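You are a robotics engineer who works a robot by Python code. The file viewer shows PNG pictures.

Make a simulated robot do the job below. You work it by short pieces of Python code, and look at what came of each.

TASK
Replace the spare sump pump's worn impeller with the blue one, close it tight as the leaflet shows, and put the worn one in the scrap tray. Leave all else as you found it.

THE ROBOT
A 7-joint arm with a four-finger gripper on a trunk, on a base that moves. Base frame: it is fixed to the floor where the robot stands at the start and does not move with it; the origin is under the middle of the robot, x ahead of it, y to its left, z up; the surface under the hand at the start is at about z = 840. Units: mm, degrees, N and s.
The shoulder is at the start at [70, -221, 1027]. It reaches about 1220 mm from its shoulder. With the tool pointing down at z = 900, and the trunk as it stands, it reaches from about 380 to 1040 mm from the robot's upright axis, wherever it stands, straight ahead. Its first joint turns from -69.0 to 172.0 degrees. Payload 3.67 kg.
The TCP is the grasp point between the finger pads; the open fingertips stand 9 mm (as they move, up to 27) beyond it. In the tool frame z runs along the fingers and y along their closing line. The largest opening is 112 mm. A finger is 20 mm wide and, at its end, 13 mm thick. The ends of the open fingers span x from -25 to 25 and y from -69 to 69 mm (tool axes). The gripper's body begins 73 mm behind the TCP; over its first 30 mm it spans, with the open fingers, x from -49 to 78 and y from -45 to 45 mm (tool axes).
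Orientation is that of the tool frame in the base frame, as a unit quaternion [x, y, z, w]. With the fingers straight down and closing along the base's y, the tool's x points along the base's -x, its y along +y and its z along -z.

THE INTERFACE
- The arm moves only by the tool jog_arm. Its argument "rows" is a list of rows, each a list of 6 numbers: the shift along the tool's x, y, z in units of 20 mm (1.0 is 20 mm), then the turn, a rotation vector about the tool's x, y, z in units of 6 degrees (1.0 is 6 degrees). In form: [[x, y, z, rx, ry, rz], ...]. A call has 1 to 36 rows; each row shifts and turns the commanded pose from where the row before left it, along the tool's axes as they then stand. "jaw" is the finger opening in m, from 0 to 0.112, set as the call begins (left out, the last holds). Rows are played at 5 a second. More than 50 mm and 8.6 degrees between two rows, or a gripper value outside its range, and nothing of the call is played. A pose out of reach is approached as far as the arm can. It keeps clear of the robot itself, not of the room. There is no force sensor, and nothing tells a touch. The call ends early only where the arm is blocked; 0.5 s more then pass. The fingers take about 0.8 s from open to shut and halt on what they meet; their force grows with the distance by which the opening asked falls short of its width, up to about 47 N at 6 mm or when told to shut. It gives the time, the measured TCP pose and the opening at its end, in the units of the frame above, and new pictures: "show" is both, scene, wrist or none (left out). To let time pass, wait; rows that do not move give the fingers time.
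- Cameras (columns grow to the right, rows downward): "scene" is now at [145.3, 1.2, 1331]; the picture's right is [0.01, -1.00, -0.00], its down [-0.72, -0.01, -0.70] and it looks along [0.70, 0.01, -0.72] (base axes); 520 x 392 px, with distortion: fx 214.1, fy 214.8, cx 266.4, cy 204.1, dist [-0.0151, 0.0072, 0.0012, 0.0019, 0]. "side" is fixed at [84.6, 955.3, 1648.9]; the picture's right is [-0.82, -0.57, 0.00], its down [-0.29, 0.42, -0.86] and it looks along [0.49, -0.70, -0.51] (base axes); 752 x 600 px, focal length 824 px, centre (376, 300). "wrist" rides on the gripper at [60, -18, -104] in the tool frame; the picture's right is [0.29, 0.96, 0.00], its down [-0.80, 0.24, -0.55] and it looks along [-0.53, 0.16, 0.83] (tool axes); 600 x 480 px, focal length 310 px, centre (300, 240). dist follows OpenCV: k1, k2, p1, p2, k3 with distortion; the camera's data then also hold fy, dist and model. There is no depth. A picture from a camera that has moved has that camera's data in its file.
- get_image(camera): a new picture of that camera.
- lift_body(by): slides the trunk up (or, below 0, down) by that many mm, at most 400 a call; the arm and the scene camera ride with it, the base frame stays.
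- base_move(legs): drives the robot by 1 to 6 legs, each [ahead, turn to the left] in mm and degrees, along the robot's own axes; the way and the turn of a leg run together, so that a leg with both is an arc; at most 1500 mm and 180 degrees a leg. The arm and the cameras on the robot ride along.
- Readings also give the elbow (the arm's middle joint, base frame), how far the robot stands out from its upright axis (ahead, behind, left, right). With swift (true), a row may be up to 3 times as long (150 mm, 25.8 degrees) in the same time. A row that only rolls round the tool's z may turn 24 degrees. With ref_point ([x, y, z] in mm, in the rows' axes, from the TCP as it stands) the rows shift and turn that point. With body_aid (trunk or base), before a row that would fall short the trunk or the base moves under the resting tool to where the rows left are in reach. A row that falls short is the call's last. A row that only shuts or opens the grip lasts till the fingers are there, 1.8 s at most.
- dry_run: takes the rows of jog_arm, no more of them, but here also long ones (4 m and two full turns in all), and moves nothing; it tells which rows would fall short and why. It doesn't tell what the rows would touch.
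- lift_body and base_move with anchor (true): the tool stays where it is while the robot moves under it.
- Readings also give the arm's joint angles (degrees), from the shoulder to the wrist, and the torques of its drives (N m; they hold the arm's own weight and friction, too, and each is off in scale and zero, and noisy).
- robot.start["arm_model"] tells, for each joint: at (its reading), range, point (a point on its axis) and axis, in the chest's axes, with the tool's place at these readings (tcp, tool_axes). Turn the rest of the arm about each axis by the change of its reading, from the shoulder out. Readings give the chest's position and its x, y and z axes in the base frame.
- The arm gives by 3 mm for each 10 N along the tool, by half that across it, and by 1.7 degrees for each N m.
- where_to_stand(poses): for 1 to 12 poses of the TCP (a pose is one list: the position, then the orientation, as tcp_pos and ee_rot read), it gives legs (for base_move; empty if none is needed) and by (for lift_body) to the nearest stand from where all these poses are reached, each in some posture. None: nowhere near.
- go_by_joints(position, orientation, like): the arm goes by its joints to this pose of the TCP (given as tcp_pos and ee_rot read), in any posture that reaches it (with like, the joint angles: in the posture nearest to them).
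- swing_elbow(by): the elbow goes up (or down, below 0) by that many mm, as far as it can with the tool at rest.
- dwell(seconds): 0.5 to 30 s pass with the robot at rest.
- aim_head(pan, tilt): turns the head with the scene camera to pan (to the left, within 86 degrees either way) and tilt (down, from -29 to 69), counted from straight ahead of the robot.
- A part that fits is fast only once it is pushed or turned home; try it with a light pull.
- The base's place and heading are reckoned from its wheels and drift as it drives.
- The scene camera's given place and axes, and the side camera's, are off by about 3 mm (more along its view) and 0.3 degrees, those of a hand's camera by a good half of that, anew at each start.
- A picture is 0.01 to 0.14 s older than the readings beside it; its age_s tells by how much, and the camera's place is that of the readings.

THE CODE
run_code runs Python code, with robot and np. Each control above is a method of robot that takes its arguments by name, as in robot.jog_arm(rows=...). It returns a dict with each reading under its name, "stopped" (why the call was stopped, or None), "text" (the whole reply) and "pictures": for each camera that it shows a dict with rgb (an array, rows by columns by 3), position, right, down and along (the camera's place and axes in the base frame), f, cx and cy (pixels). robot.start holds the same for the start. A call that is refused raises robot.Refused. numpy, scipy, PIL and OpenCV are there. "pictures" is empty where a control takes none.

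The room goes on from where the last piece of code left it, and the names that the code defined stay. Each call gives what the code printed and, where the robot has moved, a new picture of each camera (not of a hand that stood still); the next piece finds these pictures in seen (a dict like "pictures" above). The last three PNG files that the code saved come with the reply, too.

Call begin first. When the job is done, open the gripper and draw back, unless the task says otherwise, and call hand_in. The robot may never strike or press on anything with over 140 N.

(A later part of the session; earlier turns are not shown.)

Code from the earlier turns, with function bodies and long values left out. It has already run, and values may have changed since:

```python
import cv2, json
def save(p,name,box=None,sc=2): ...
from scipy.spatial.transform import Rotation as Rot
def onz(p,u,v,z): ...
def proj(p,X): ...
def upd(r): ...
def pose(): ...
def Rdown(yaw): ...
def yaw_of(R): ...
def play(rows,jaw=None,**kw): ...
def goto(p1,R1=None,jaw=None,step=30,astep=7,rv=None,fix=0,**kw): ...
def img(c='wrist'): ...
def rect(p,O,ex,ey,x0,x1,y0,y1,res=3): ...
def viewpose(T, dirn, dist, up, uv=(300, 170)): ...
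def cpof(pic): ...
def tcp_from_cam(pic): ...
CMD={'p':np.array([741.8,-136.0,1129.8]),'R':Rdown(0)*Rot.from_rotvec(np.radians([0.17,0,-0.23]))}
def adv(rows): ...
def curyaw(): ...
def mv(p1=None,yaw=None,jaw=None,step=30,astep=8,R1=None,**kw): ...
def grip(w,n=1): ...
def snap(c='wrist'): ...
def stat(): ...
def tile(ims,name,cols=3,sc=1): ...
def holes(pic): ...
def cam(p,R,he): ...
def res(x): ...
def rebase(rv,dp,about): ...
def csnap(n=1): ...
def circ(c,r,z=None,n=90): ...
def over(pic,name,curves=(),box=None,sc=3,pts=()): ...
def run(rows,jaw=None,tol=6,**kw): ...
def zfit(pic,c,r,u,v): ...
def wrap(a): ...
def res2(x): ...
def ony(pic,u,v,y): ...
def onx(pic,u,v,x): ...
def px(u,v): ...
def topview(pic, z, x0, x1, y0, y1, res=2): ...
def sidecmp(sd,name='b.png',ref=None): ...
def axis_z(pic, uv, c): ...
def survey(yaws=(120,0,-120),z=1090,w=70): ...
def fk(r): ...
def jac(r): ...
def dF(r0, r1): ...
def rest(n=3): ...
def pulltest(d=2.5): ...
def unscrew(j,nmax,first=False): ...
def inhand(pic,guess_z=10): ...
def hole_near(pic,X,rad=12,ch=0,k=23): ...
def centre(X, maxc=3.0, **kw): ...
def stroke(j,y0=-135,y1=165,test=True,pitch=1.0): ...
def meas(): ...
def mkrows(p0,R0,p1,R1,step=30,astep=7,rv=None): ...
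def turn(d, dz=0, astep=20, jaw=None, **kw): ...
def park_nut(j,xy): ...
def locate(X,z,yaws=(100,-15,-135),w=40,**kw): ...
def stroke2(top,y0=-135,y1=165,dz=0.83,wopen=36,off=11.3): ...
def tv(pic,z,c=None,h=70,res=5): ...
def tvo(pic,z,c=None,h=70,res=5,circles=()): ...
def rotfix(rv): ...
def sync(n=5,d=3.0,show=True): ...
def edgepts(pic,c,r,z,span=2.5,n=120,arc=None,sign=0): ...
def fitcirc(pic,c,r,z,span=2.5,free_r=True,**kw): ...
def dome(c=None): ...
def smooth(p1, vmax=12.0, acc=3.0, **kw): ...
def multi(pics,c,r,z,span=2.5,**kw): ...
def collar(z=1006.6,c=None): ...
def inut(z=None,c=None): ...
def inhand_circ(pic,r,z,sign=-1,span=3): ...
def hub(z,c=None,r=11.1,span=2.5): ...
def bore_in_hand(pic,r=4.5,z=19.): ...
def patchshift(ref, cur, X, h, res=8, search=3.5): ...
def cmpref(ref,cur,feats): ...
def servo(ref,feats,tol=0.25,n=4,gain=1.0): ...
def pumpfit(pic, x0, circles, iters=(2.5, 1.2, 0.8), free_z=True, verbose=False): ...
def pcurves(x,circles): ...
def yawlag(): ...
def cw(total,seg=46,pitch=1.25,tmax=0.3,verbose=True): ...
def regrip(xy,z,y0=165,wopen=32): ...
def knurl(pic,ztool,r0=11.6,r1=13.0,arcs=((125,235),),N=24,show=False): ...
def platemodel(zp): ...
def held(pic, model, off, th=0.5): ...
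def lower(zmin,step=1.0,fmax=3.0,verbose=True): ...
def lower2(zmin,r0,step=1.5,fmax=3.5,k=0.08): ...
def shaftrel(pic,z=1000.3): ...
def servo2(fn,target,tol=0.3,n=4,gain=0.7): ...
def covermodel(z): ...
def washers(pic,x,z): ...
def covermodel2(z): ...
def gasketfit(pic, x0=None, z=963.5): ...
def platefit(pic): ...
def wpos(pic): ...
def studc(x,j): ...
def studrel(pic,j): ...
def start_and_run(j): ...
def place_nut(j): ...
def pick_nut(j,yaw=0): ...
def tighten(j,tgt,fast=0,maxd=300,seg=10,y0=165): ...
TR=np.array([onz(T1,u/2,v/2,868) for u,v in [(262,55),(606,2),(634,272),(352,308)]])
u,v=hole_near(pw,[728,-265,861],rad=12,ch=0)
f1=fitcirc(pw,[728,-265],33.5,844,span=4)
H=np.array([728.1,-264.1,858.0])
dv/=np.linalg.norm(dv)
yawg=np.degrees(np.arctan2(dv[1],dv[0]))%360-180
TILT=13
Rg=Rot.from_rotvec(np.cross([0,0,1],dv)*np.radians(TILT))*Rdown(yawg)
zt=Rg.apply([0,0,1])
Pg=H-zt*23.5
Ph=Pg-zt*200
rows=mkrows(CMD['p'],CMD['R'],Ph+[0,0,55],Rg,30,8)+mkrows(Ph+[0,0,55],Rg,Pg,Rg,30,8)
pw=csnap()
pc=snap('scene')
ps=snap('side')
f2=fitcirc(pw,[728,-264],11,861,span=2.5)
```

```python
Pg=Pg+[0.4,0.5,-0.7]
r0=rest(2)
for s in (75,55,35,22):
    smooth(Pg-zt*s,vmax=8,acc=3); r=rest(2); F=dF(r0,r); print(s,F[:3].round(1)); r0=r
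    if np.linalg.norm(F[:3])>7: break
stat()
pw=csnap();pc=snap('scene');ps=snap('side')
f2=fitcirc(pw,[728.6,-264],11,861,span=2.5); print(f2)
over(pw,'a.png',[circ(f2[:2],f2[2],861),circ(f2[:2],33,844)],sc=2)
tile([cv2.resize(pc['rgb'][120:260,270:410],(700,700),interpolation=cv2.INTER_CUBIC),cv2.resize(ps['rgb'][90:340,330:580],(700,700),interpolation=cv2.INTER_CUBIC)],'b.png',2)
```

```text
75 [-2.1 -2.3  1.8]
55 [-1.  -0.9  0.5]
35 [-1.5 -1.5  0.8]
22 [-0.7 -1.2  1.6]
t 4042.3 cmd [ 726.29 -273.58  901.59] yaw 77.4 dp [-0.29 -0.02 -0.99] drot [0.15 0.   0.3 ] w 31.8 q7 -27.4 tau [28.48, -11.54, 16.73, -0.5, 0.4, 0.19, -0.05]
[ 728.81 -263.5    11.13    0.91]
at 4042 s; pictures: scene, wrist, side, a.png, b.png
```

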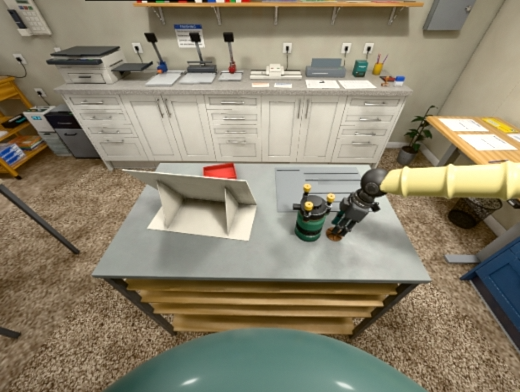

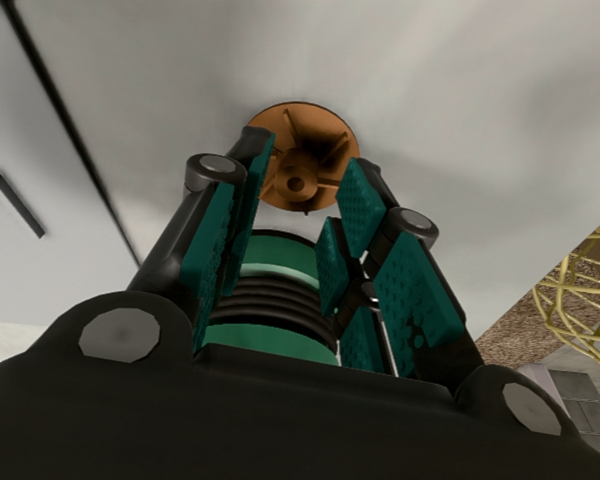

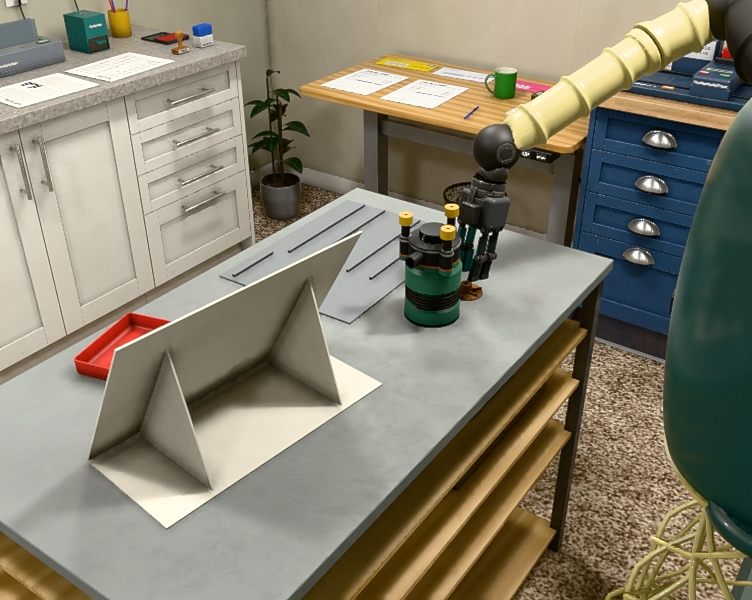

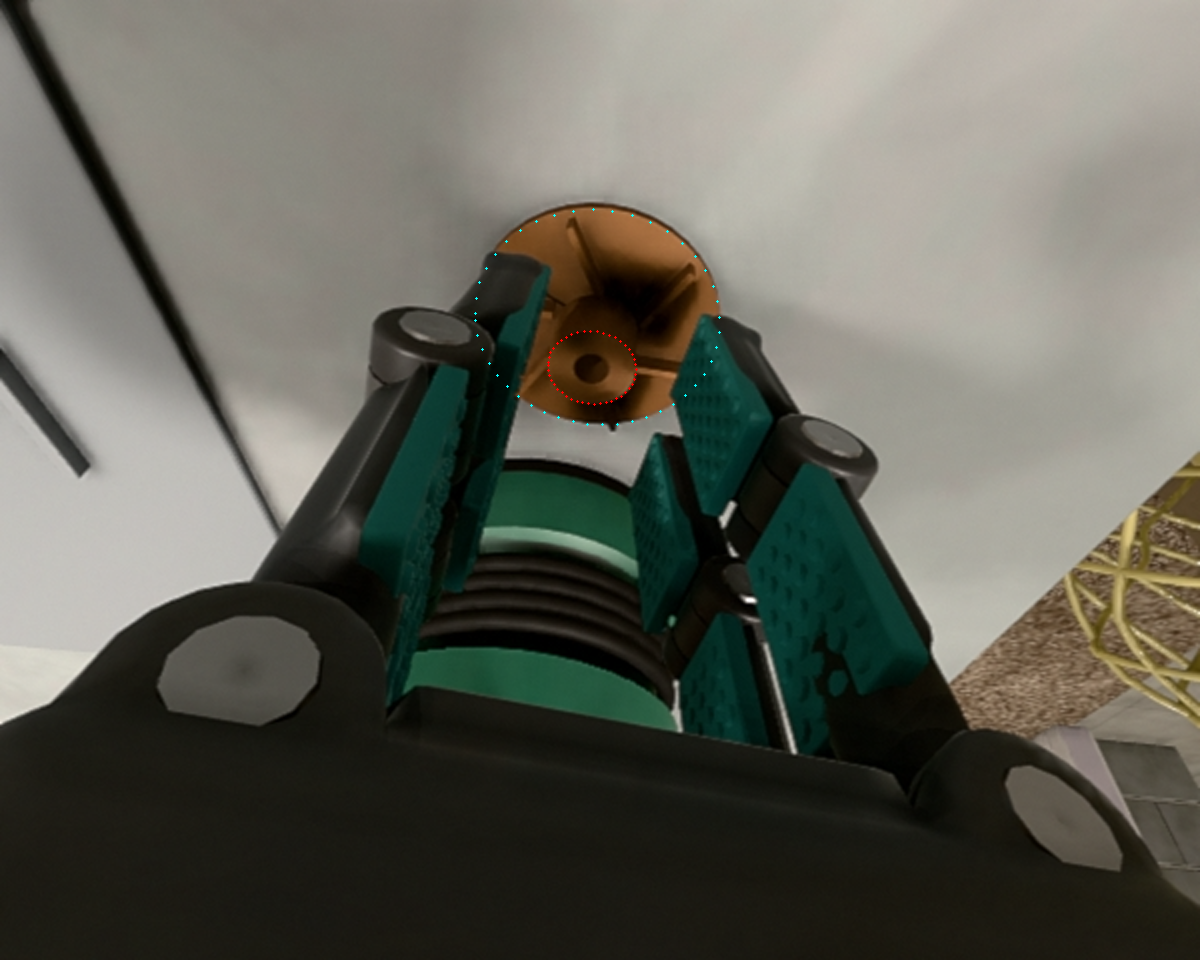

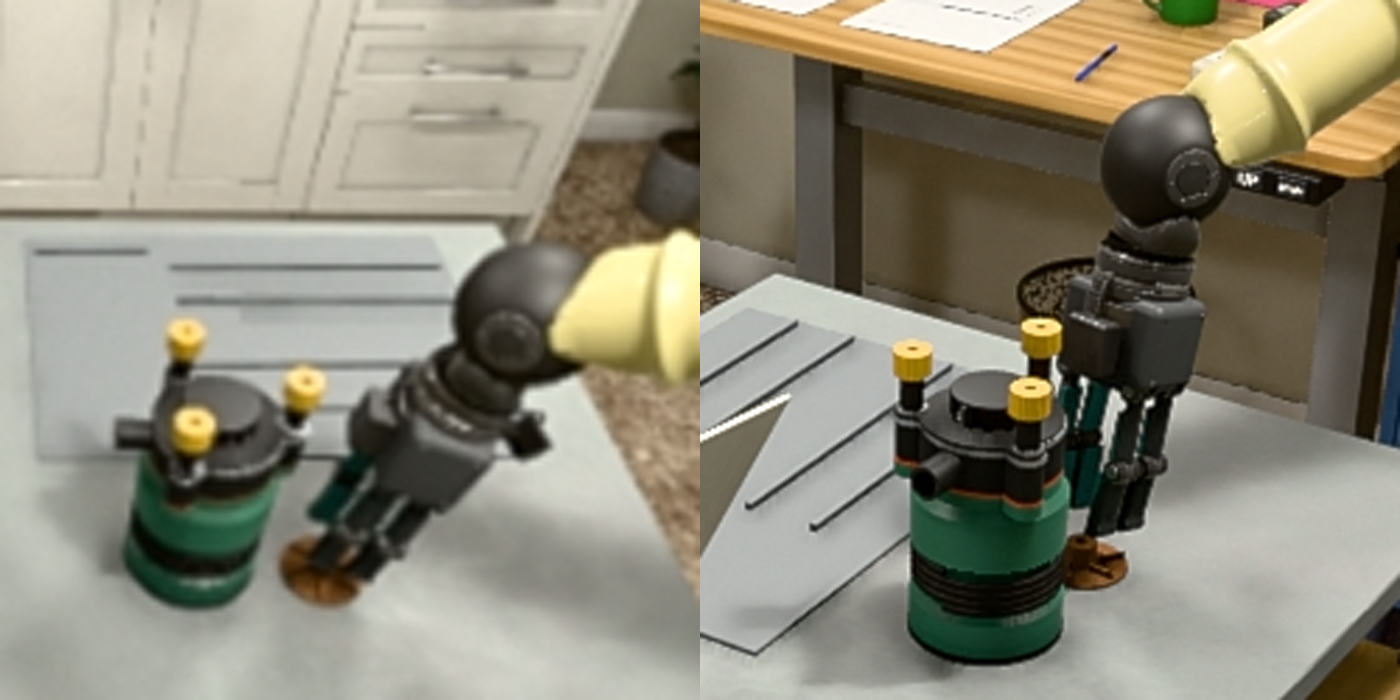

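```python
Pg=Pg+[0.5,0.3,0.5]
ok=True
for s in (12,6,3,0):
    smooth(Pg-zt*s,vmax=4,acc=2); r=rest(2); F=dF(r0,r); print(s,F[:3].round(1)); r0=r
    if np.linalg.norm(F[:3])>7: ok=False;break
stat()
p1=csnap()
if ok:
    for w in (26,22,18,10):
        grip(w,2); r=rest(1); print(w, dF(r0,r)[:3].round(1)); stat()
p2=csnap()
tile([p1,p2],'a.png',2,sc=1.5)
```

```text
12 [-0.3  0.1 -0.5]
6 [-1.  -0.8  0.2]
3 [ 0.9  0.4 -0.2]
0 [-0.2  0.1 -1.1]
t 4048.2 cmd [ 727.89 -268.48  880.69] yaw 77.4 dp [ 0.31 -0.62 -0.19] drot [0.15 0.   0.3 ] w 31.8 q7 -26.5 tau [28.34, -10.82, 15.56, 0.33, 0.27, 0.23, -0.02]
26 [-0.1 -0.8  1.1]
t 4049.3 cmd [ 727.89 -268.48  880.69] yaw 77.4 dp [ 0.61 -0.42 -0.09] drot [0.15 0.   0.3 ] w 25.9 q7 -26.6 tau [28.26, -10.11, 16.52, -0.25, 0.25, 0.17, -0.03]
22 [-1.1 -1.   0.2]
t 4050.6 cmd [ 727.89 -268.48  880.69] yaw 77.4 dp [ 0.71 -1.12  0.01] drot [0.09 0.25 0.32] w 22.1 q7 -26.9 tau [27.99, -10.23, 15.18, 0.34, 0.24, 0.0, -0.08]
18 [-1.2 -0.4 -0.4]
t 4056.3 cmd [ 727.89 -268.48  880.69] yaw 77.4 dp [-0.09 -0.72 -0.59] drot [0.15 0.   0.3 ] w 18.2 q7 -26.5 tau [27.25, -10.04, 15.59, 0.59, 0.35, 0.1, 0.01]
10 [-0.7  0.5 -0.8]
t 4057.4 cmd [ 727.89 -268.48  880.69] yaw 77.4 dp [ 0.11 -1.22 -0.69] drot [0.15 0.   0.3 ] w 18.2 q7 -26.7 tau [27.38, -10.99, 15.26, 0.53, 0.41, 0.09, 0.12]
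at 4057 s; pictures: scene, wrist, side, a.png
```

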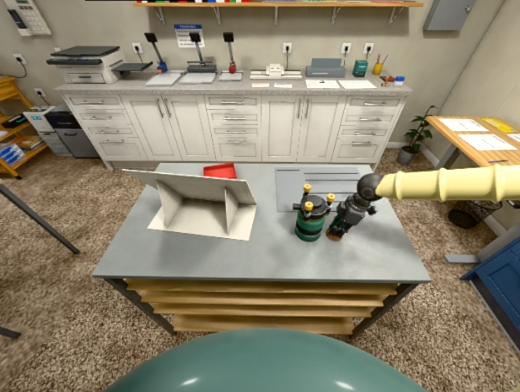

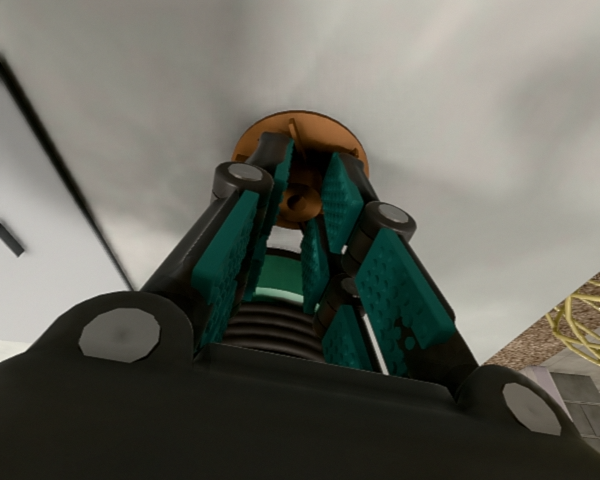

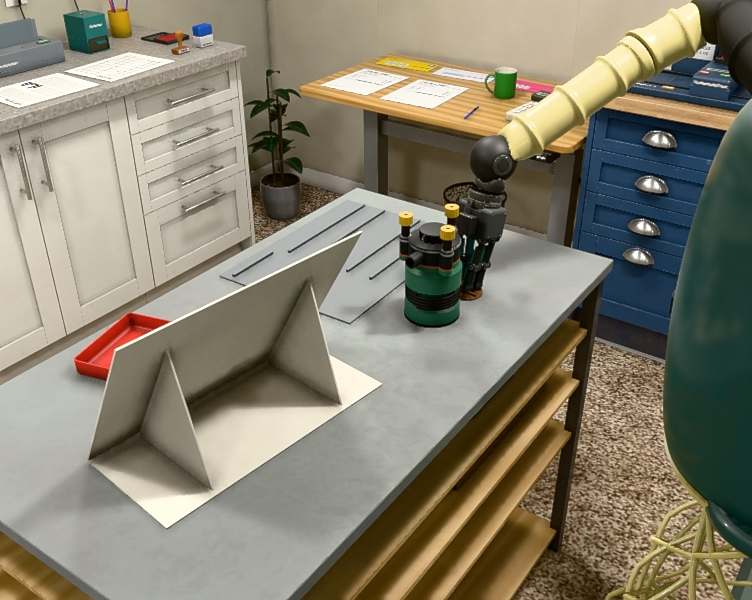

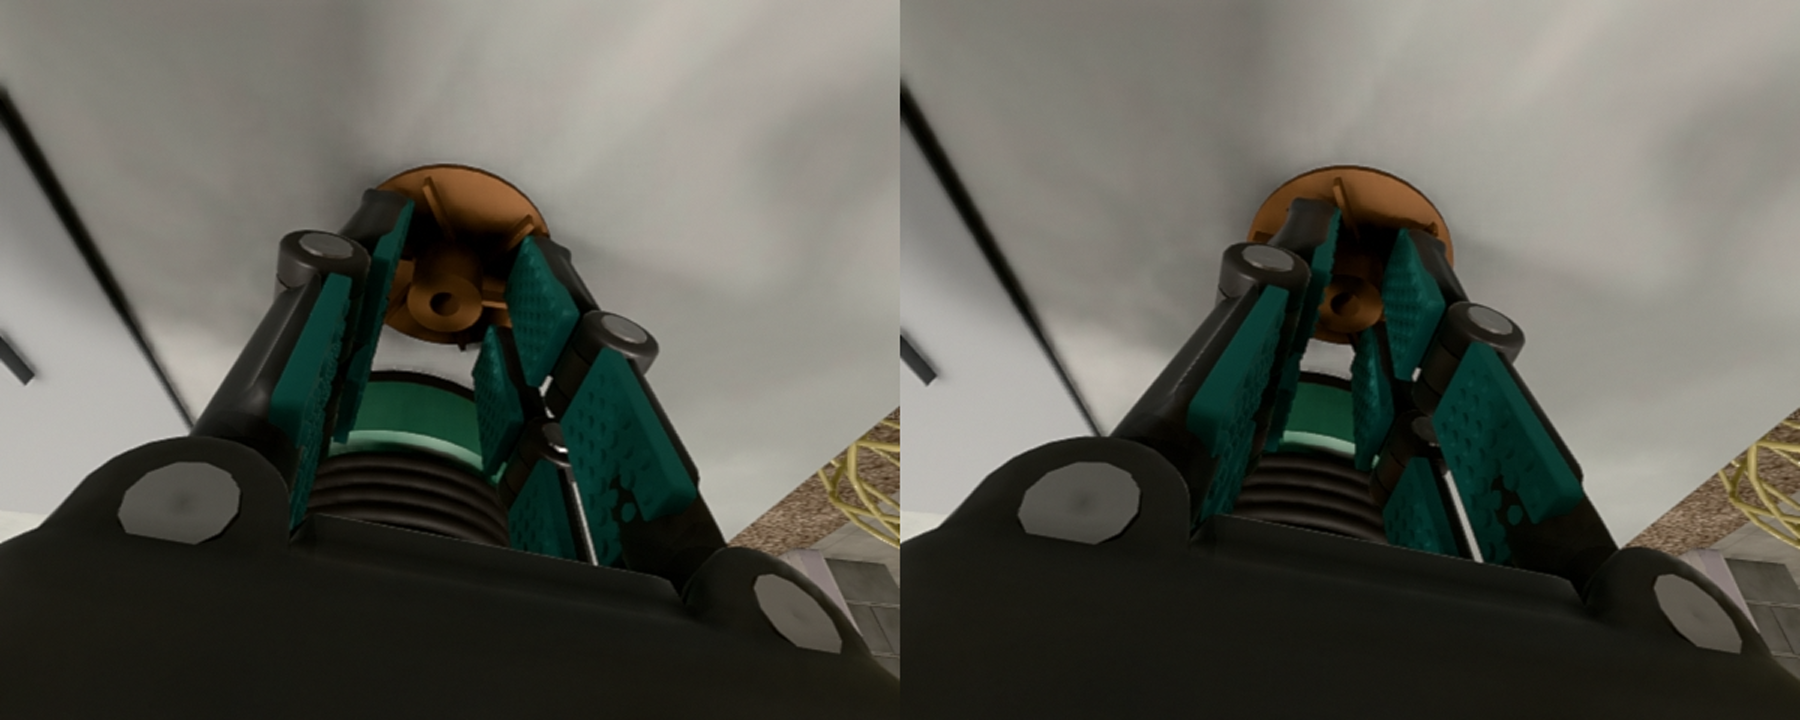

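```python
smooth(CMD['p']+[0,-2,10],vmax=4,acc=2)
rest(1);p3=csnap();stat()
smooth(CMD['p']+[20,-90,0],vmax=10,acc=3)
rest(2);p4=csnap();stat()
tile([p3,p4],'a.png',2,sc=1.5)
ps=snap('side');save(ps,'b.png',box=(400,180,560,340),sc=5)
```

```text
t 4058.9 cmd [ 727.89 -270.48  890.69] yaw 77.4 dp [ 1.21 -1.42 -0.09] drot [ 0.31 -0.02  0.3 ] w 18.2 q7 -27.2 tau [28.15, -10.99, 16.74, -0.69, 0.27, 0.23, -0.07]
t 4062.2 cmd [ 747.89 -360.48  890.69] yaw 77.4 dp [ 0.91  0.68 -0.39] drot [ 0.31 -0.02  0.3 ] w 18.2 q7 -40.1 tau [26.38, -14.68, 17.01, -0.01, 0.37, 0.18, 0.0]
at 4062 s; pictures: scene, wrist, side, a.png, b.png
```

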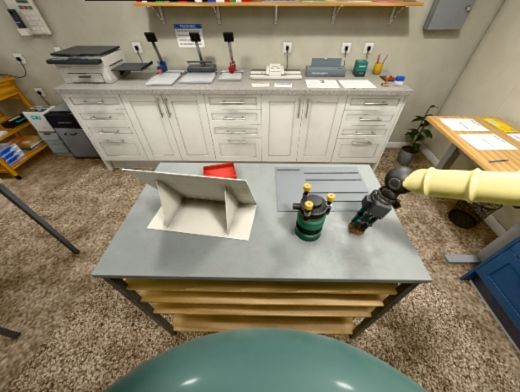

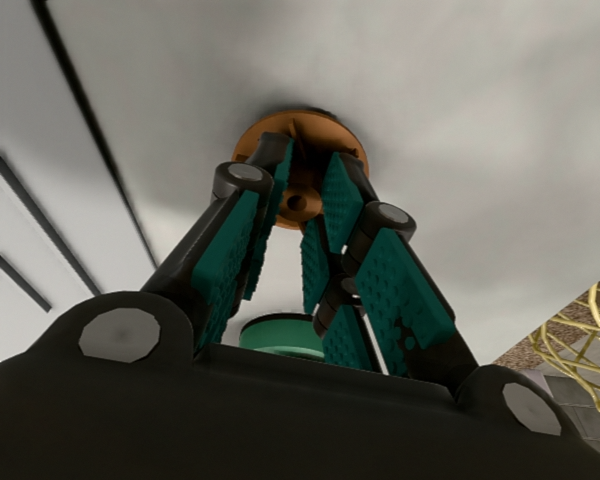

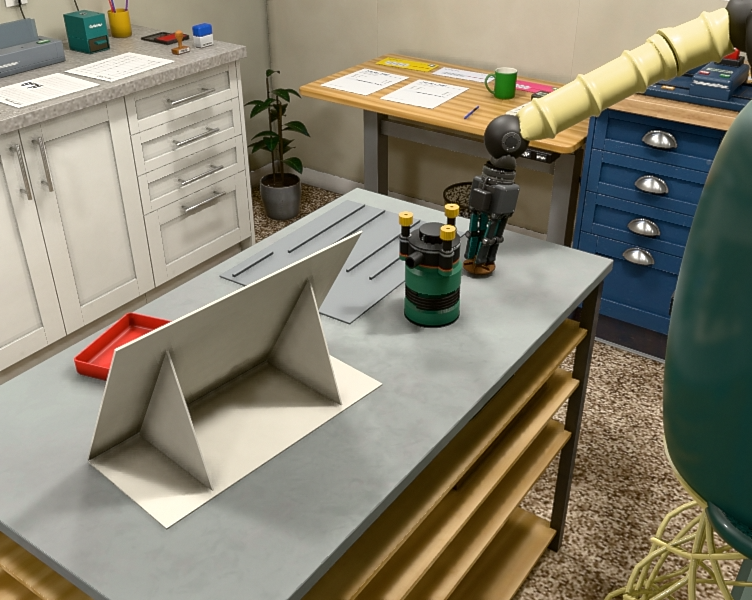

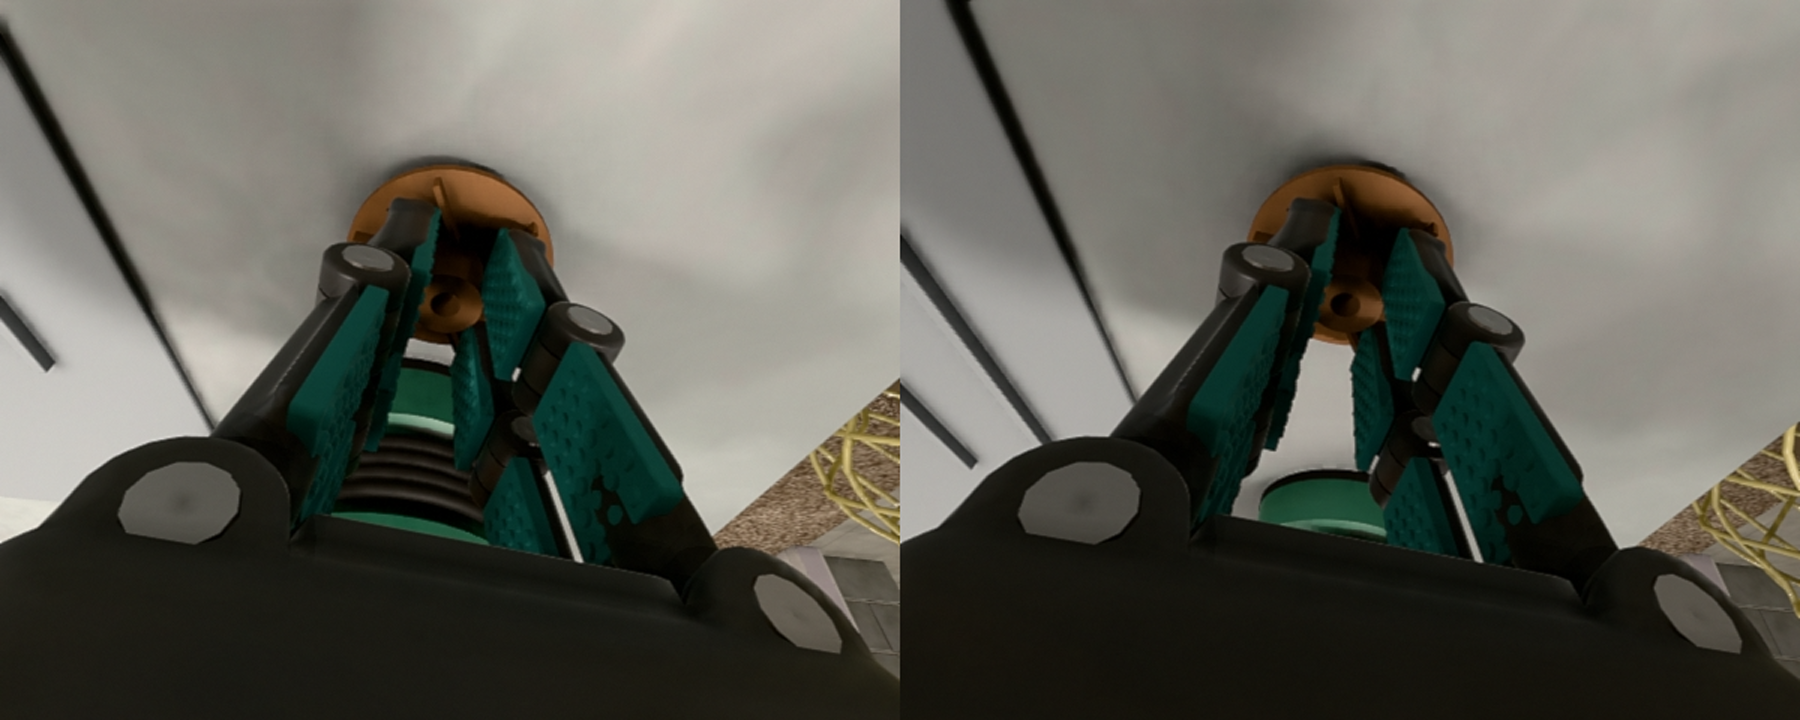

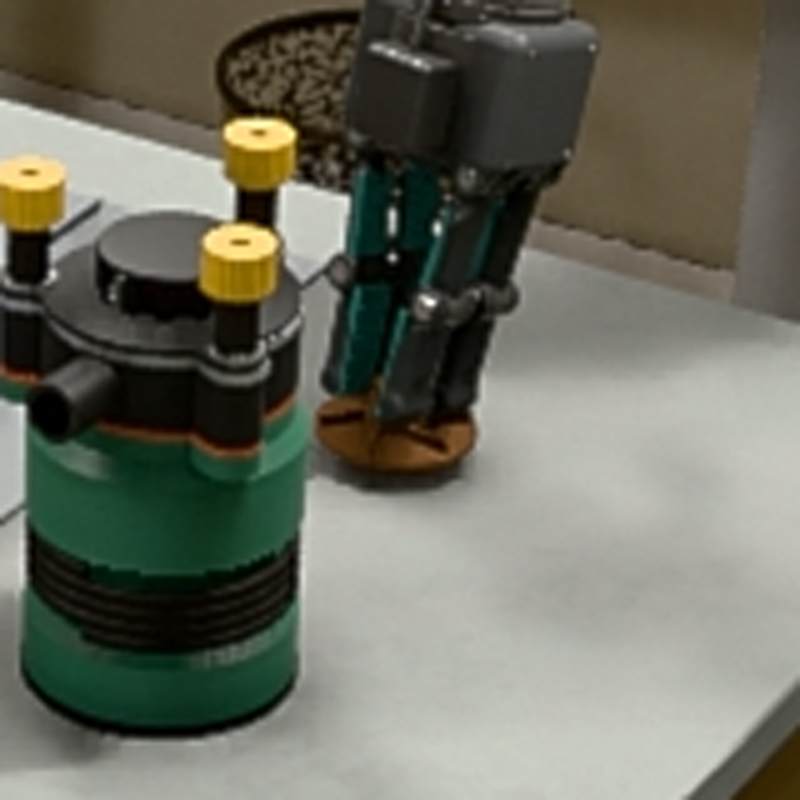

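```python
smooth(CMD['p']-[0,0,7],vmax=3,acc=2)
print(lower(879.5,step=1.0,fmax=2.5))
grip(32,3);stat()
smooth(CMD['p']+[0,0,45],vmax=8,acc=3)
Hc=np.array([748.6,-355.5])
mv([Hc[0],Hc[1],925],R1=Rdown(20),step=10,astep=7)
rest(2);stat()
pw=csnap()
u,v=hole_near(pw,[Hc[0],Hc[1],861],rad=14,ch=0);hc=onz(pw,u,v,861);print(hc)
f2=fitcirc(pw,hc[:2],11,861,span=2.5); print(f2)
over(pw,'a.png',[circ(f2[:2],f2[2],861),circ(f2[:2],33,844)],sc=2)
```

```text
z 882.7 meas 883.5 F [-0.83 -0.47  0.49]
  z 881.7 meas 881.3 F [0.17 0.44 0.69]
  z 880.7 meas 879.5 F [-0.51  0.17 -0.52]
  z 879.7 meas 879.4 F [ 0.04 -0.27 -2.69]
True
t 4067.9 cmd [ 747.89 -360.48  879.69] yaw 77.4 dp [ 1.21  0.48 -0.49] drot [0.08 0.24 0.41] w 31.9 q7 -40.2 tau [26.16, -13.01, 16.14, -0.25, 0.34, 0.18, 0.05]
t 4072.6 cmd [ 748.59 -355.48  924.99] yaw 20.0 dp [ 1.21  0.08 -1.29] drot [ 0.04 -0.23  0.39] w 31.9 q7 26.1 tau [28.59, -15.9, 16.12, -2.13, 0.19, -0.27, -0.09]
[ 742.08 -354.51  861.  ]
[ 742.11 -354.51   11.15    0.99]
at 4073 s; pictures: scene, wrist, side, a.png
```

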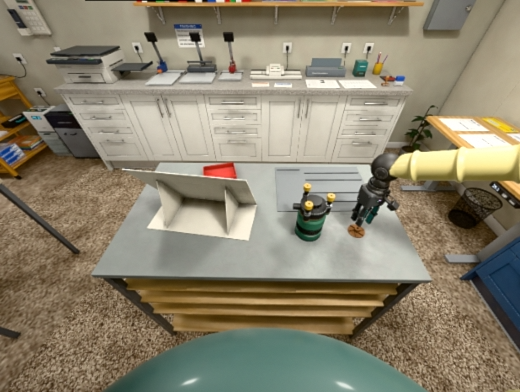

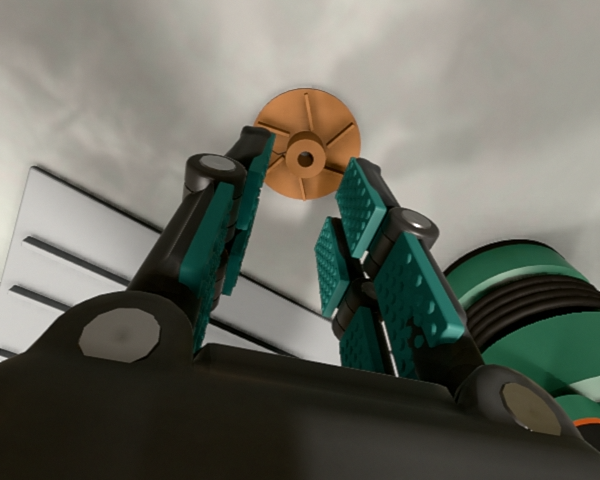

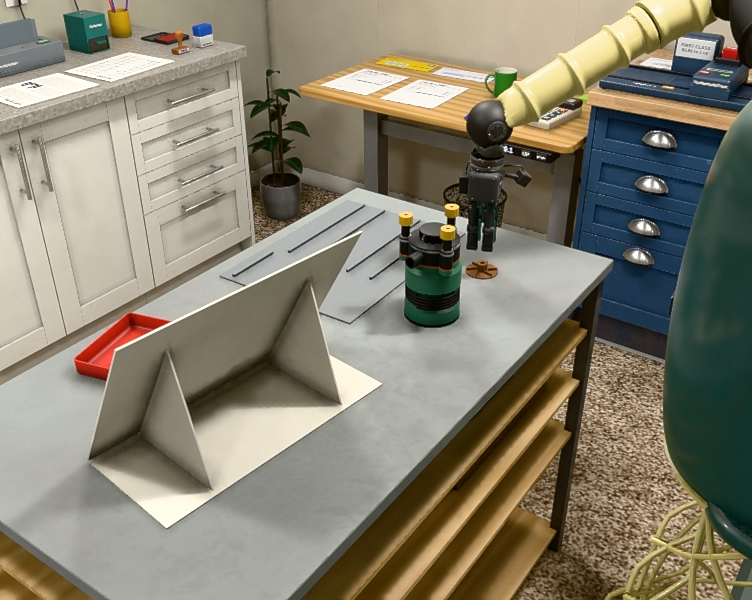

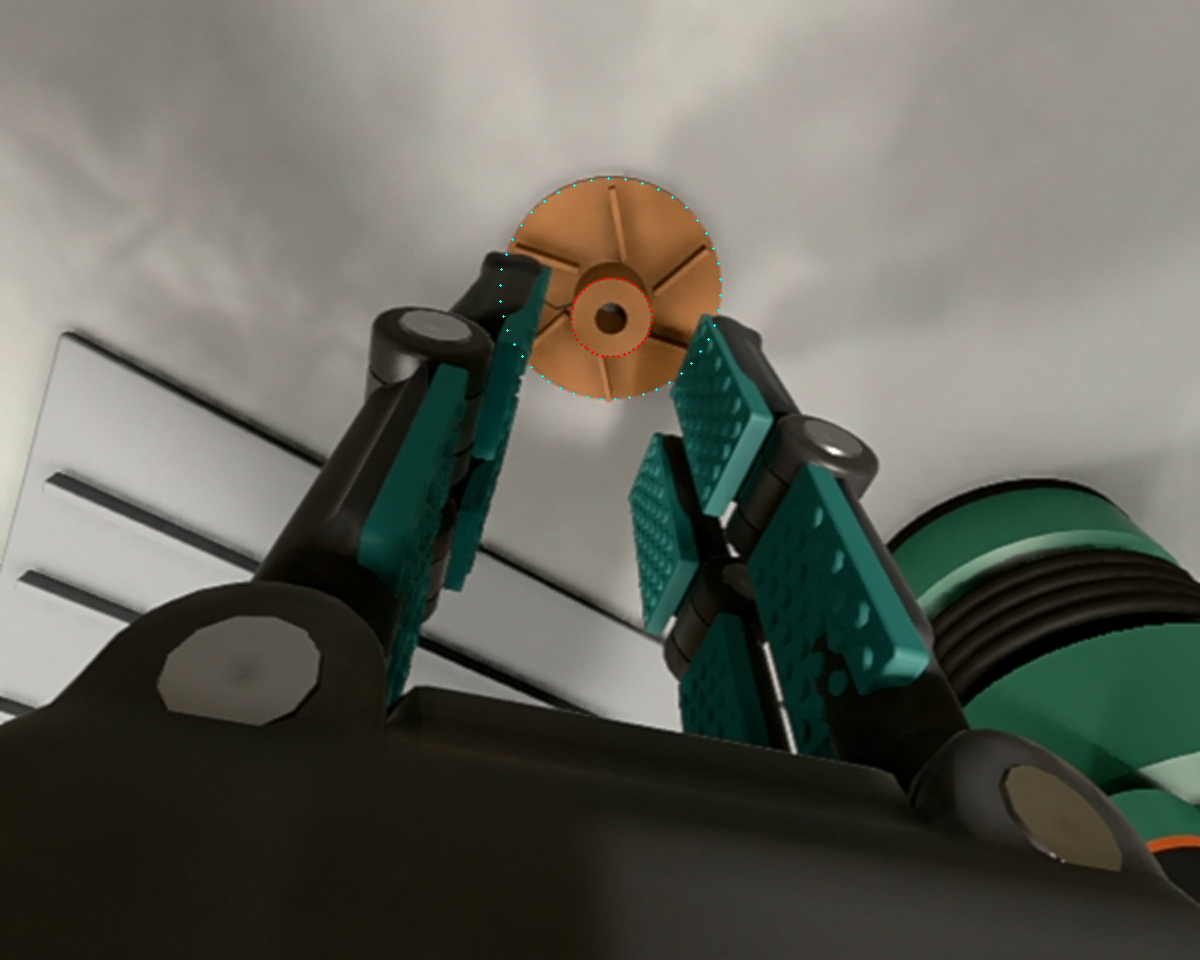

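```python
smooth([741.0,-354.6,900],vmax=8,acc=3); r0=rest(2)
pw=csnap(); f2=fitcirc(pw,[742.1,-354.5],11,861,span=2.5); print(f2); stat()
if f2[3]>0.7 and np.hypot(f2[0]-742.1,f2[1]+354.5)<2:
    smooth([741.0,-354.6,884],vmax=5,acc=2)
    print(lower(879.0,step=1.7,fmax=3))
    for w in (24,10): grip(w,2)
    stat()
    smooth(CMD['p']+[0,0,15],vmax=4,acc=2);rest(1);stat()
    pa=csnap();robot.dwell(seconds=4);pb=csnap()
    print(np.abs(pa['rgb'].astype(float)-pb['rgb'])[100:240,230:380].mean())
    tile([pa,pb],'a.png',2,sc=1.5)
```

```text
[ 742.03 -354.42   11.1     0.99]
t 4074.7 cmd [ 740.99 -354.58  899.99] yaw 20.0 dp [0.81 0.28 0.21] drot [ 0.04 -0.23  0.39] w 31.9 q7 27.4 tau [29.3, -14.64, 15.45, -1.36, 0.23, -0.3, -0.06]
  z 882.3 meas 882.7 F [ 0.49  0.02 -0.78]
  z 880.6 meas 879.2 F [0.34 0.21 0.12]
  z 879.0 meas 879.4 F [-1.46  0.6  -0.21]
False
t 4080.9 cmd [ 740.99 -354.58  878.99] yaw 20.0 dp [ 2.01 -1.12  0.61] drot [0.23 0.04 0.51] w 18.0 q7 27.7 tau [29.04, -13.78, 15.62, -1.86, 0.14, -0.29, -0.11]
t 4082.6 cmd [ 740.99 -354.58  893.99] yaw 20.0 dp [ 1.61 -0.92  0.21] drot [0.23 0.04 0.51] w 18.0 q7 27.3 tau [28.89, -14.11, 16.32, -1.73, 0.29, -0.23, -0.11]
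1.109015873015873
at 4087 s; pictures: scene, wrist, side, a.png
```

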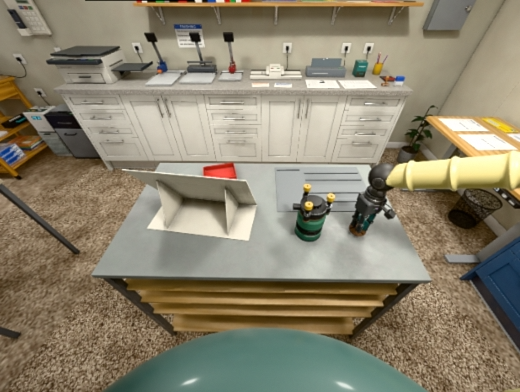

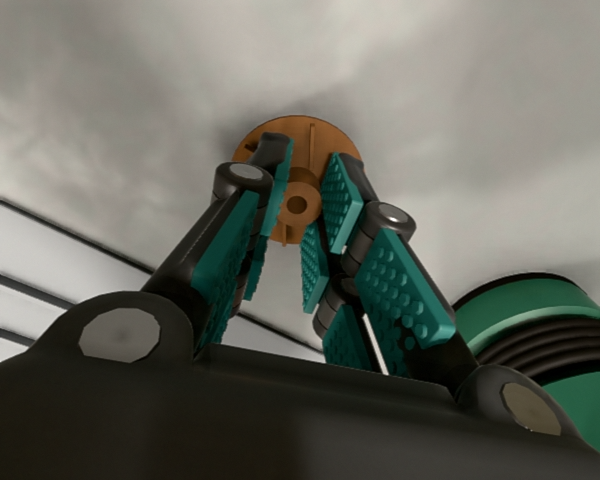

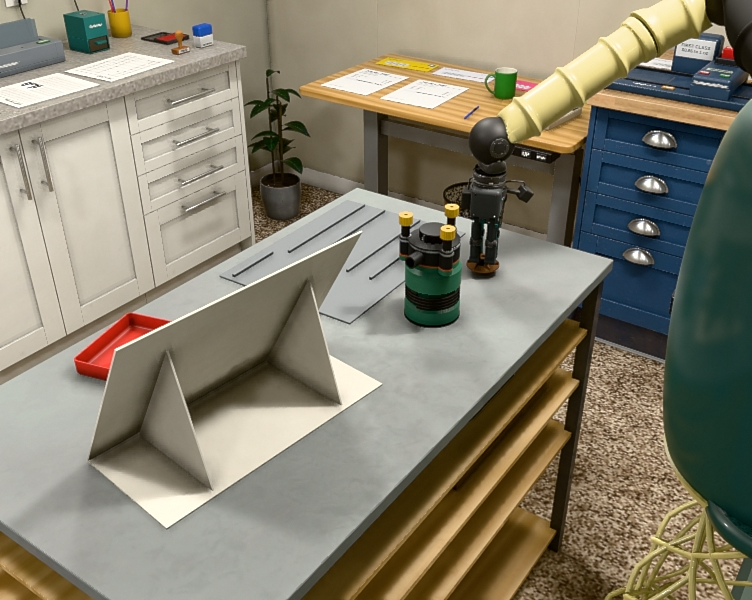

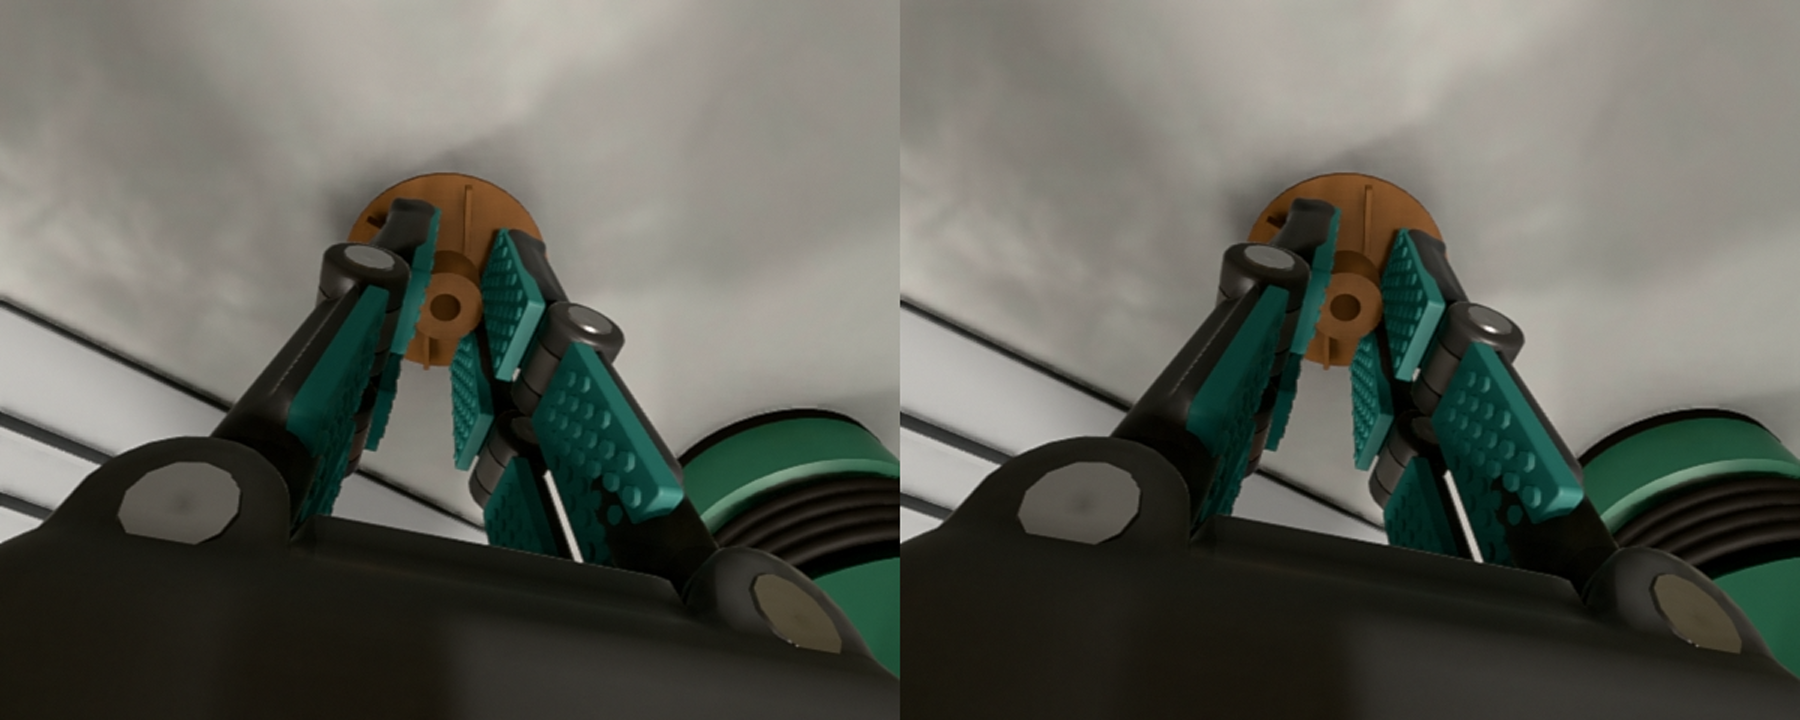

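```python
smooth([741,-354.6,1000],vmax=14,acc=3)
r=robot.base_move(legs=[[100,0]]); upd(r); print(r['text'])
CMD['p'],CMD['R']=pose()
Rt=Rdown(20)
wp=[[1000,-340,1130],[1085,-50,1130],[1090,250,1130],[1090,250,880]]
p=CMD['p'];R=CMD['R'];rows=[]
for q in wp:
    rows+=mkrows(p,R,q,Rt,100,20);p=np.array(q,float);R=Rt
print(len(rows),robot.dry_run(rows=rows)['text'])
```

```text
clock: 4091.2
tcp_pos: [842.5, -353.7, 1000.0]
ee_rot: [-0.179, 0.984, 0.002, 0.002]
gripper_width: 18.0
joint angles: [130.9, 57.0, 38.1, 114.8, -76.9, -66.9, 24.7]
joint torques: [26.83, -20.23, 17.25, -2.4, 0.06, -0.28, 0.09]
elbow: [487.8, -644.2, 1399.8]
trunk travel left (down, up): [-674.0, 166.0]
robot x, y, heading: [170.8, 2.2, -0.1]
stands out: [735.0, 280.0, 300.0, 744.0]
chest position: [184.0, 0.8, 1227.9]
chest axes: [[0.9999, -0.0022, -0.0106], [0.0022, 1.0, 0.0004], [0.0106, -0.0004, 0.9999]]
head pan, tilt: [0.8, 45.3]
14 every row is in reach
at 4091 s; pictures: scene, wrist, side
```

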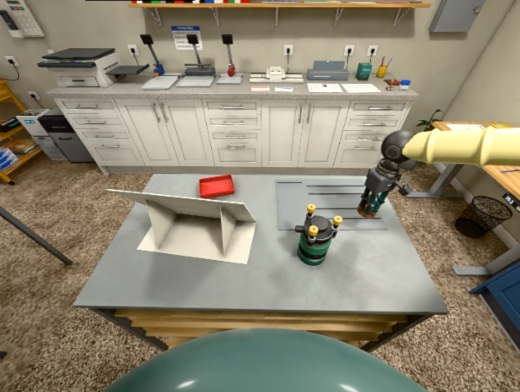

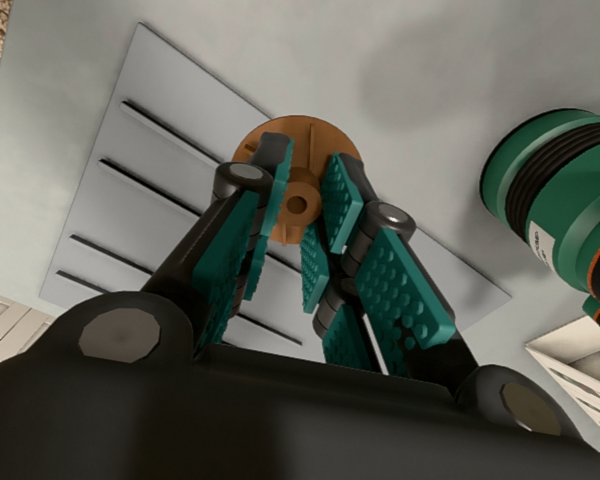

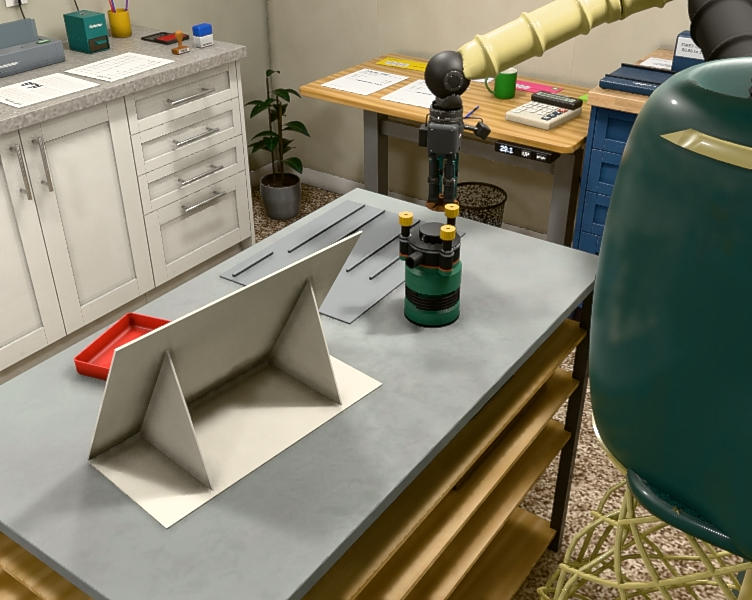

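```python
mv(CMD['p'],R1=Rt)
def fore(r):
    e=np.array(r['elbow']);p,R=pose();w=p-R.apply([0,0,245])
    S=np.linspace(e,w,60);E=np.linspace([731,66,1106],[787,478,1106],80)
    d=np.linalg.norm(S[:,None]-E[None],axis=2).min()
    print('elbow',e,'wrist',w.round(),'forearm axis to leaflet top %.0f'%d,'w',r['gripper_width'])
for q in ([1010,-330,1060],[1085,-50,1080],[1090,120,1080],[1090,250,1080]):
    smooth(q,vmax=16,acc=3); r=rest(1); fore(r)
    if r['gripper_width']<15: print('lost?');break
stat()
pw=csnap()
over(pw,'a.png',[np.vstack([np.linspace(TR[i],TR[(i+1)%4],40) for i in range(4)])],sc=2)
```

```text
elbow [ 593.3 -551.3 1421.3] wrist [1010. -329. 1305.] forearm axis to leaflet top 523 w 18.0
elbow [ 703.2 -339.7 1430.9] wrist [1083.  -49. 1325.] forearm axis to leaflet top 401 w 18.0
elbow [ 732.8 -200.9 1403.9] wrist [1088.  120. 1325.] forearm axis to leaflet top 332 w 18.0
elbow [ 725.2  -73.2 1356.7] wrist [1090.  250. 1324.] forearm axis to leaflet top 263 w 18.0
t 4109.5 cmd [1090.  250. 1080.] yaw 20.0 dp [ 0.  -0.2 -1.2] drot [-0.11 -0.02  0.04] w 18.0 q7 26.1 tau [43.61, 10.71, 10.13, -9.04, 0.23, -0.38, -0.17]
at 4110 s; pictures: scene, wrist, side, a.png
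```

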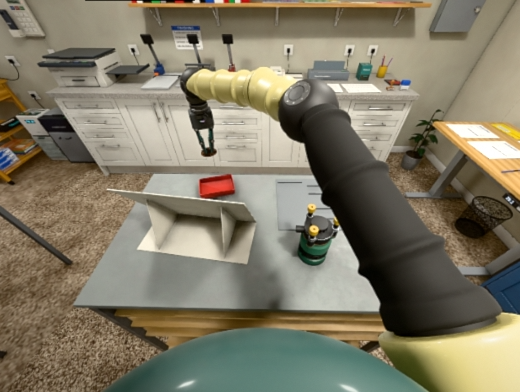

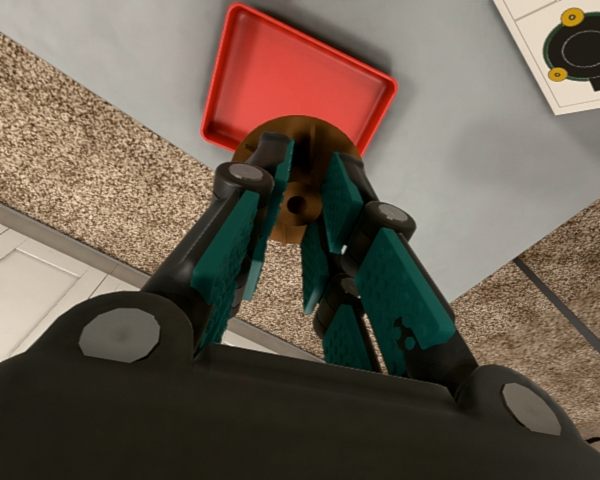

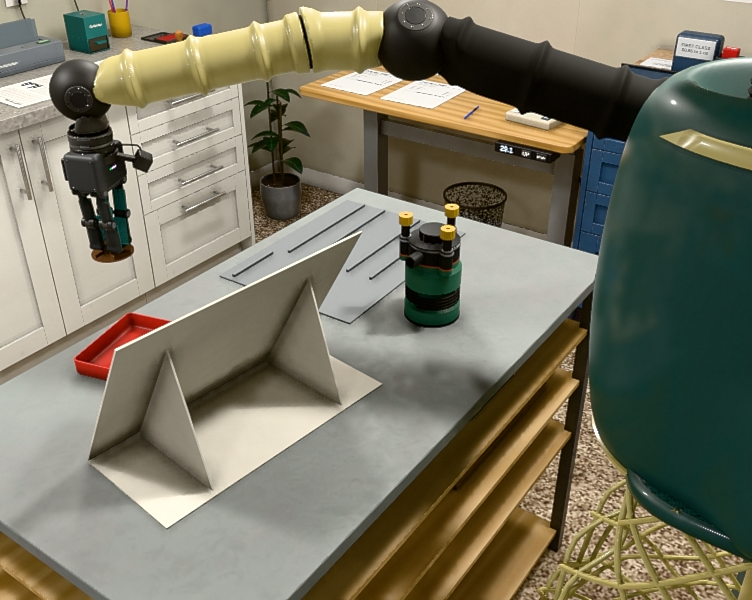

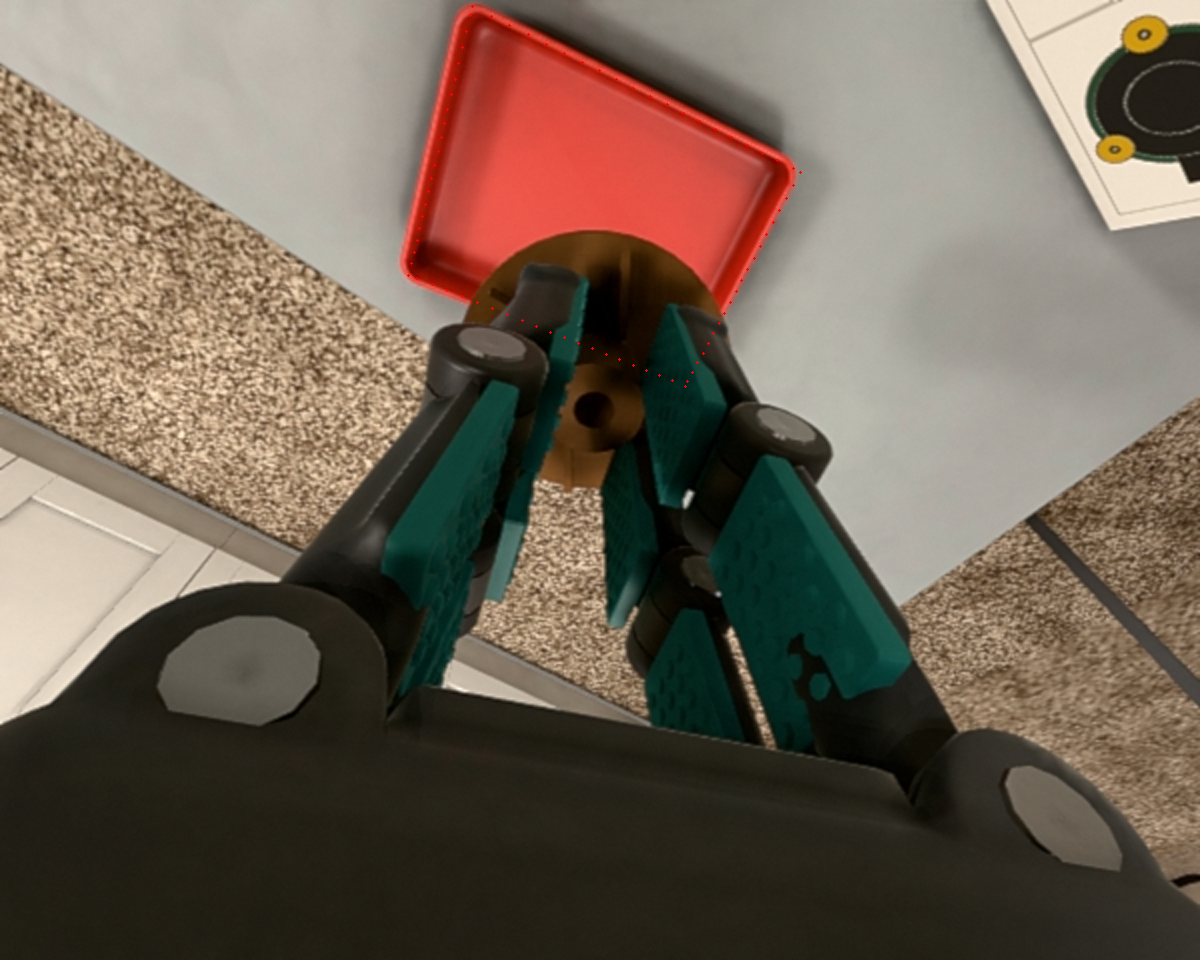

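```python
for z in (1000,940,905,892):
    smooth([1090.5,248,z],vmax=10,acc=3); r=rest(1); fore(r)
print(lower(878,step=1.0,fmax=2.5)); stat()
pw=csnap();save(pw,'a.png',sc=2)
```

```text
elbow [ 733.5  -76.6 1318.7] wrist [1092.  247. 1243.] forearm axis to leaflet top 223 w 18.0
elbow [ 738.8  -69.  1287.2] wrist [1089.  249. 1185.] forearm axis to leaflet top 191 w 18.0
elbow [ 735.8  -67.7 1263.6] wrist [1089.  248. 1150.] forearm axis to leaflet top 168 w 18.0
elbow [ 738.1  -66.9 1254.7] wrist [1091.  247. 1136.] forearm axis to leaflet top 162 w 18.0
  z 891.0 meas 890.7 F [-0.65 -0.4   0.36]
  z 890.0 meas 890.3 F [ 0.58 -0.62 -2.03]
  z 889.0 meas 887.6 F [-0.3  -0.75 -0.44]
  z 888.0 meas 887.3 F [-0.17 -0.77 -1.58]
  z 887.0 meas 886.4 F [-0.64  0.26 -0.04]
  z 886.0 meas 886.4 F [-0.38  0.06 -0.29]
  z 885.0 meas 885.2 F [ 0.22 -0.23  0.12]
  z 884.0 meas 883.9 F [-0.66 -0.48 -1.33]
  z 883.0 meas 883.4 F [-0.48 -0.75 -2.29]
  z 882.0 meas 883.3 F [-1.58 -1.4  -2.84]
True
t 4127.0 cmd [1090.5  248.   882. ] yaw 20.0 dp [-0.9 -1.1  1.3] drot [ 0.15 -0.21  0.04] w 18.0 q7 26.3 tau [41.52, 4.89, 8.82, -6.84, 0.04, -0.68, -0.05]
at 4127 s; pictures: scene, wrist, side, a.png
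```

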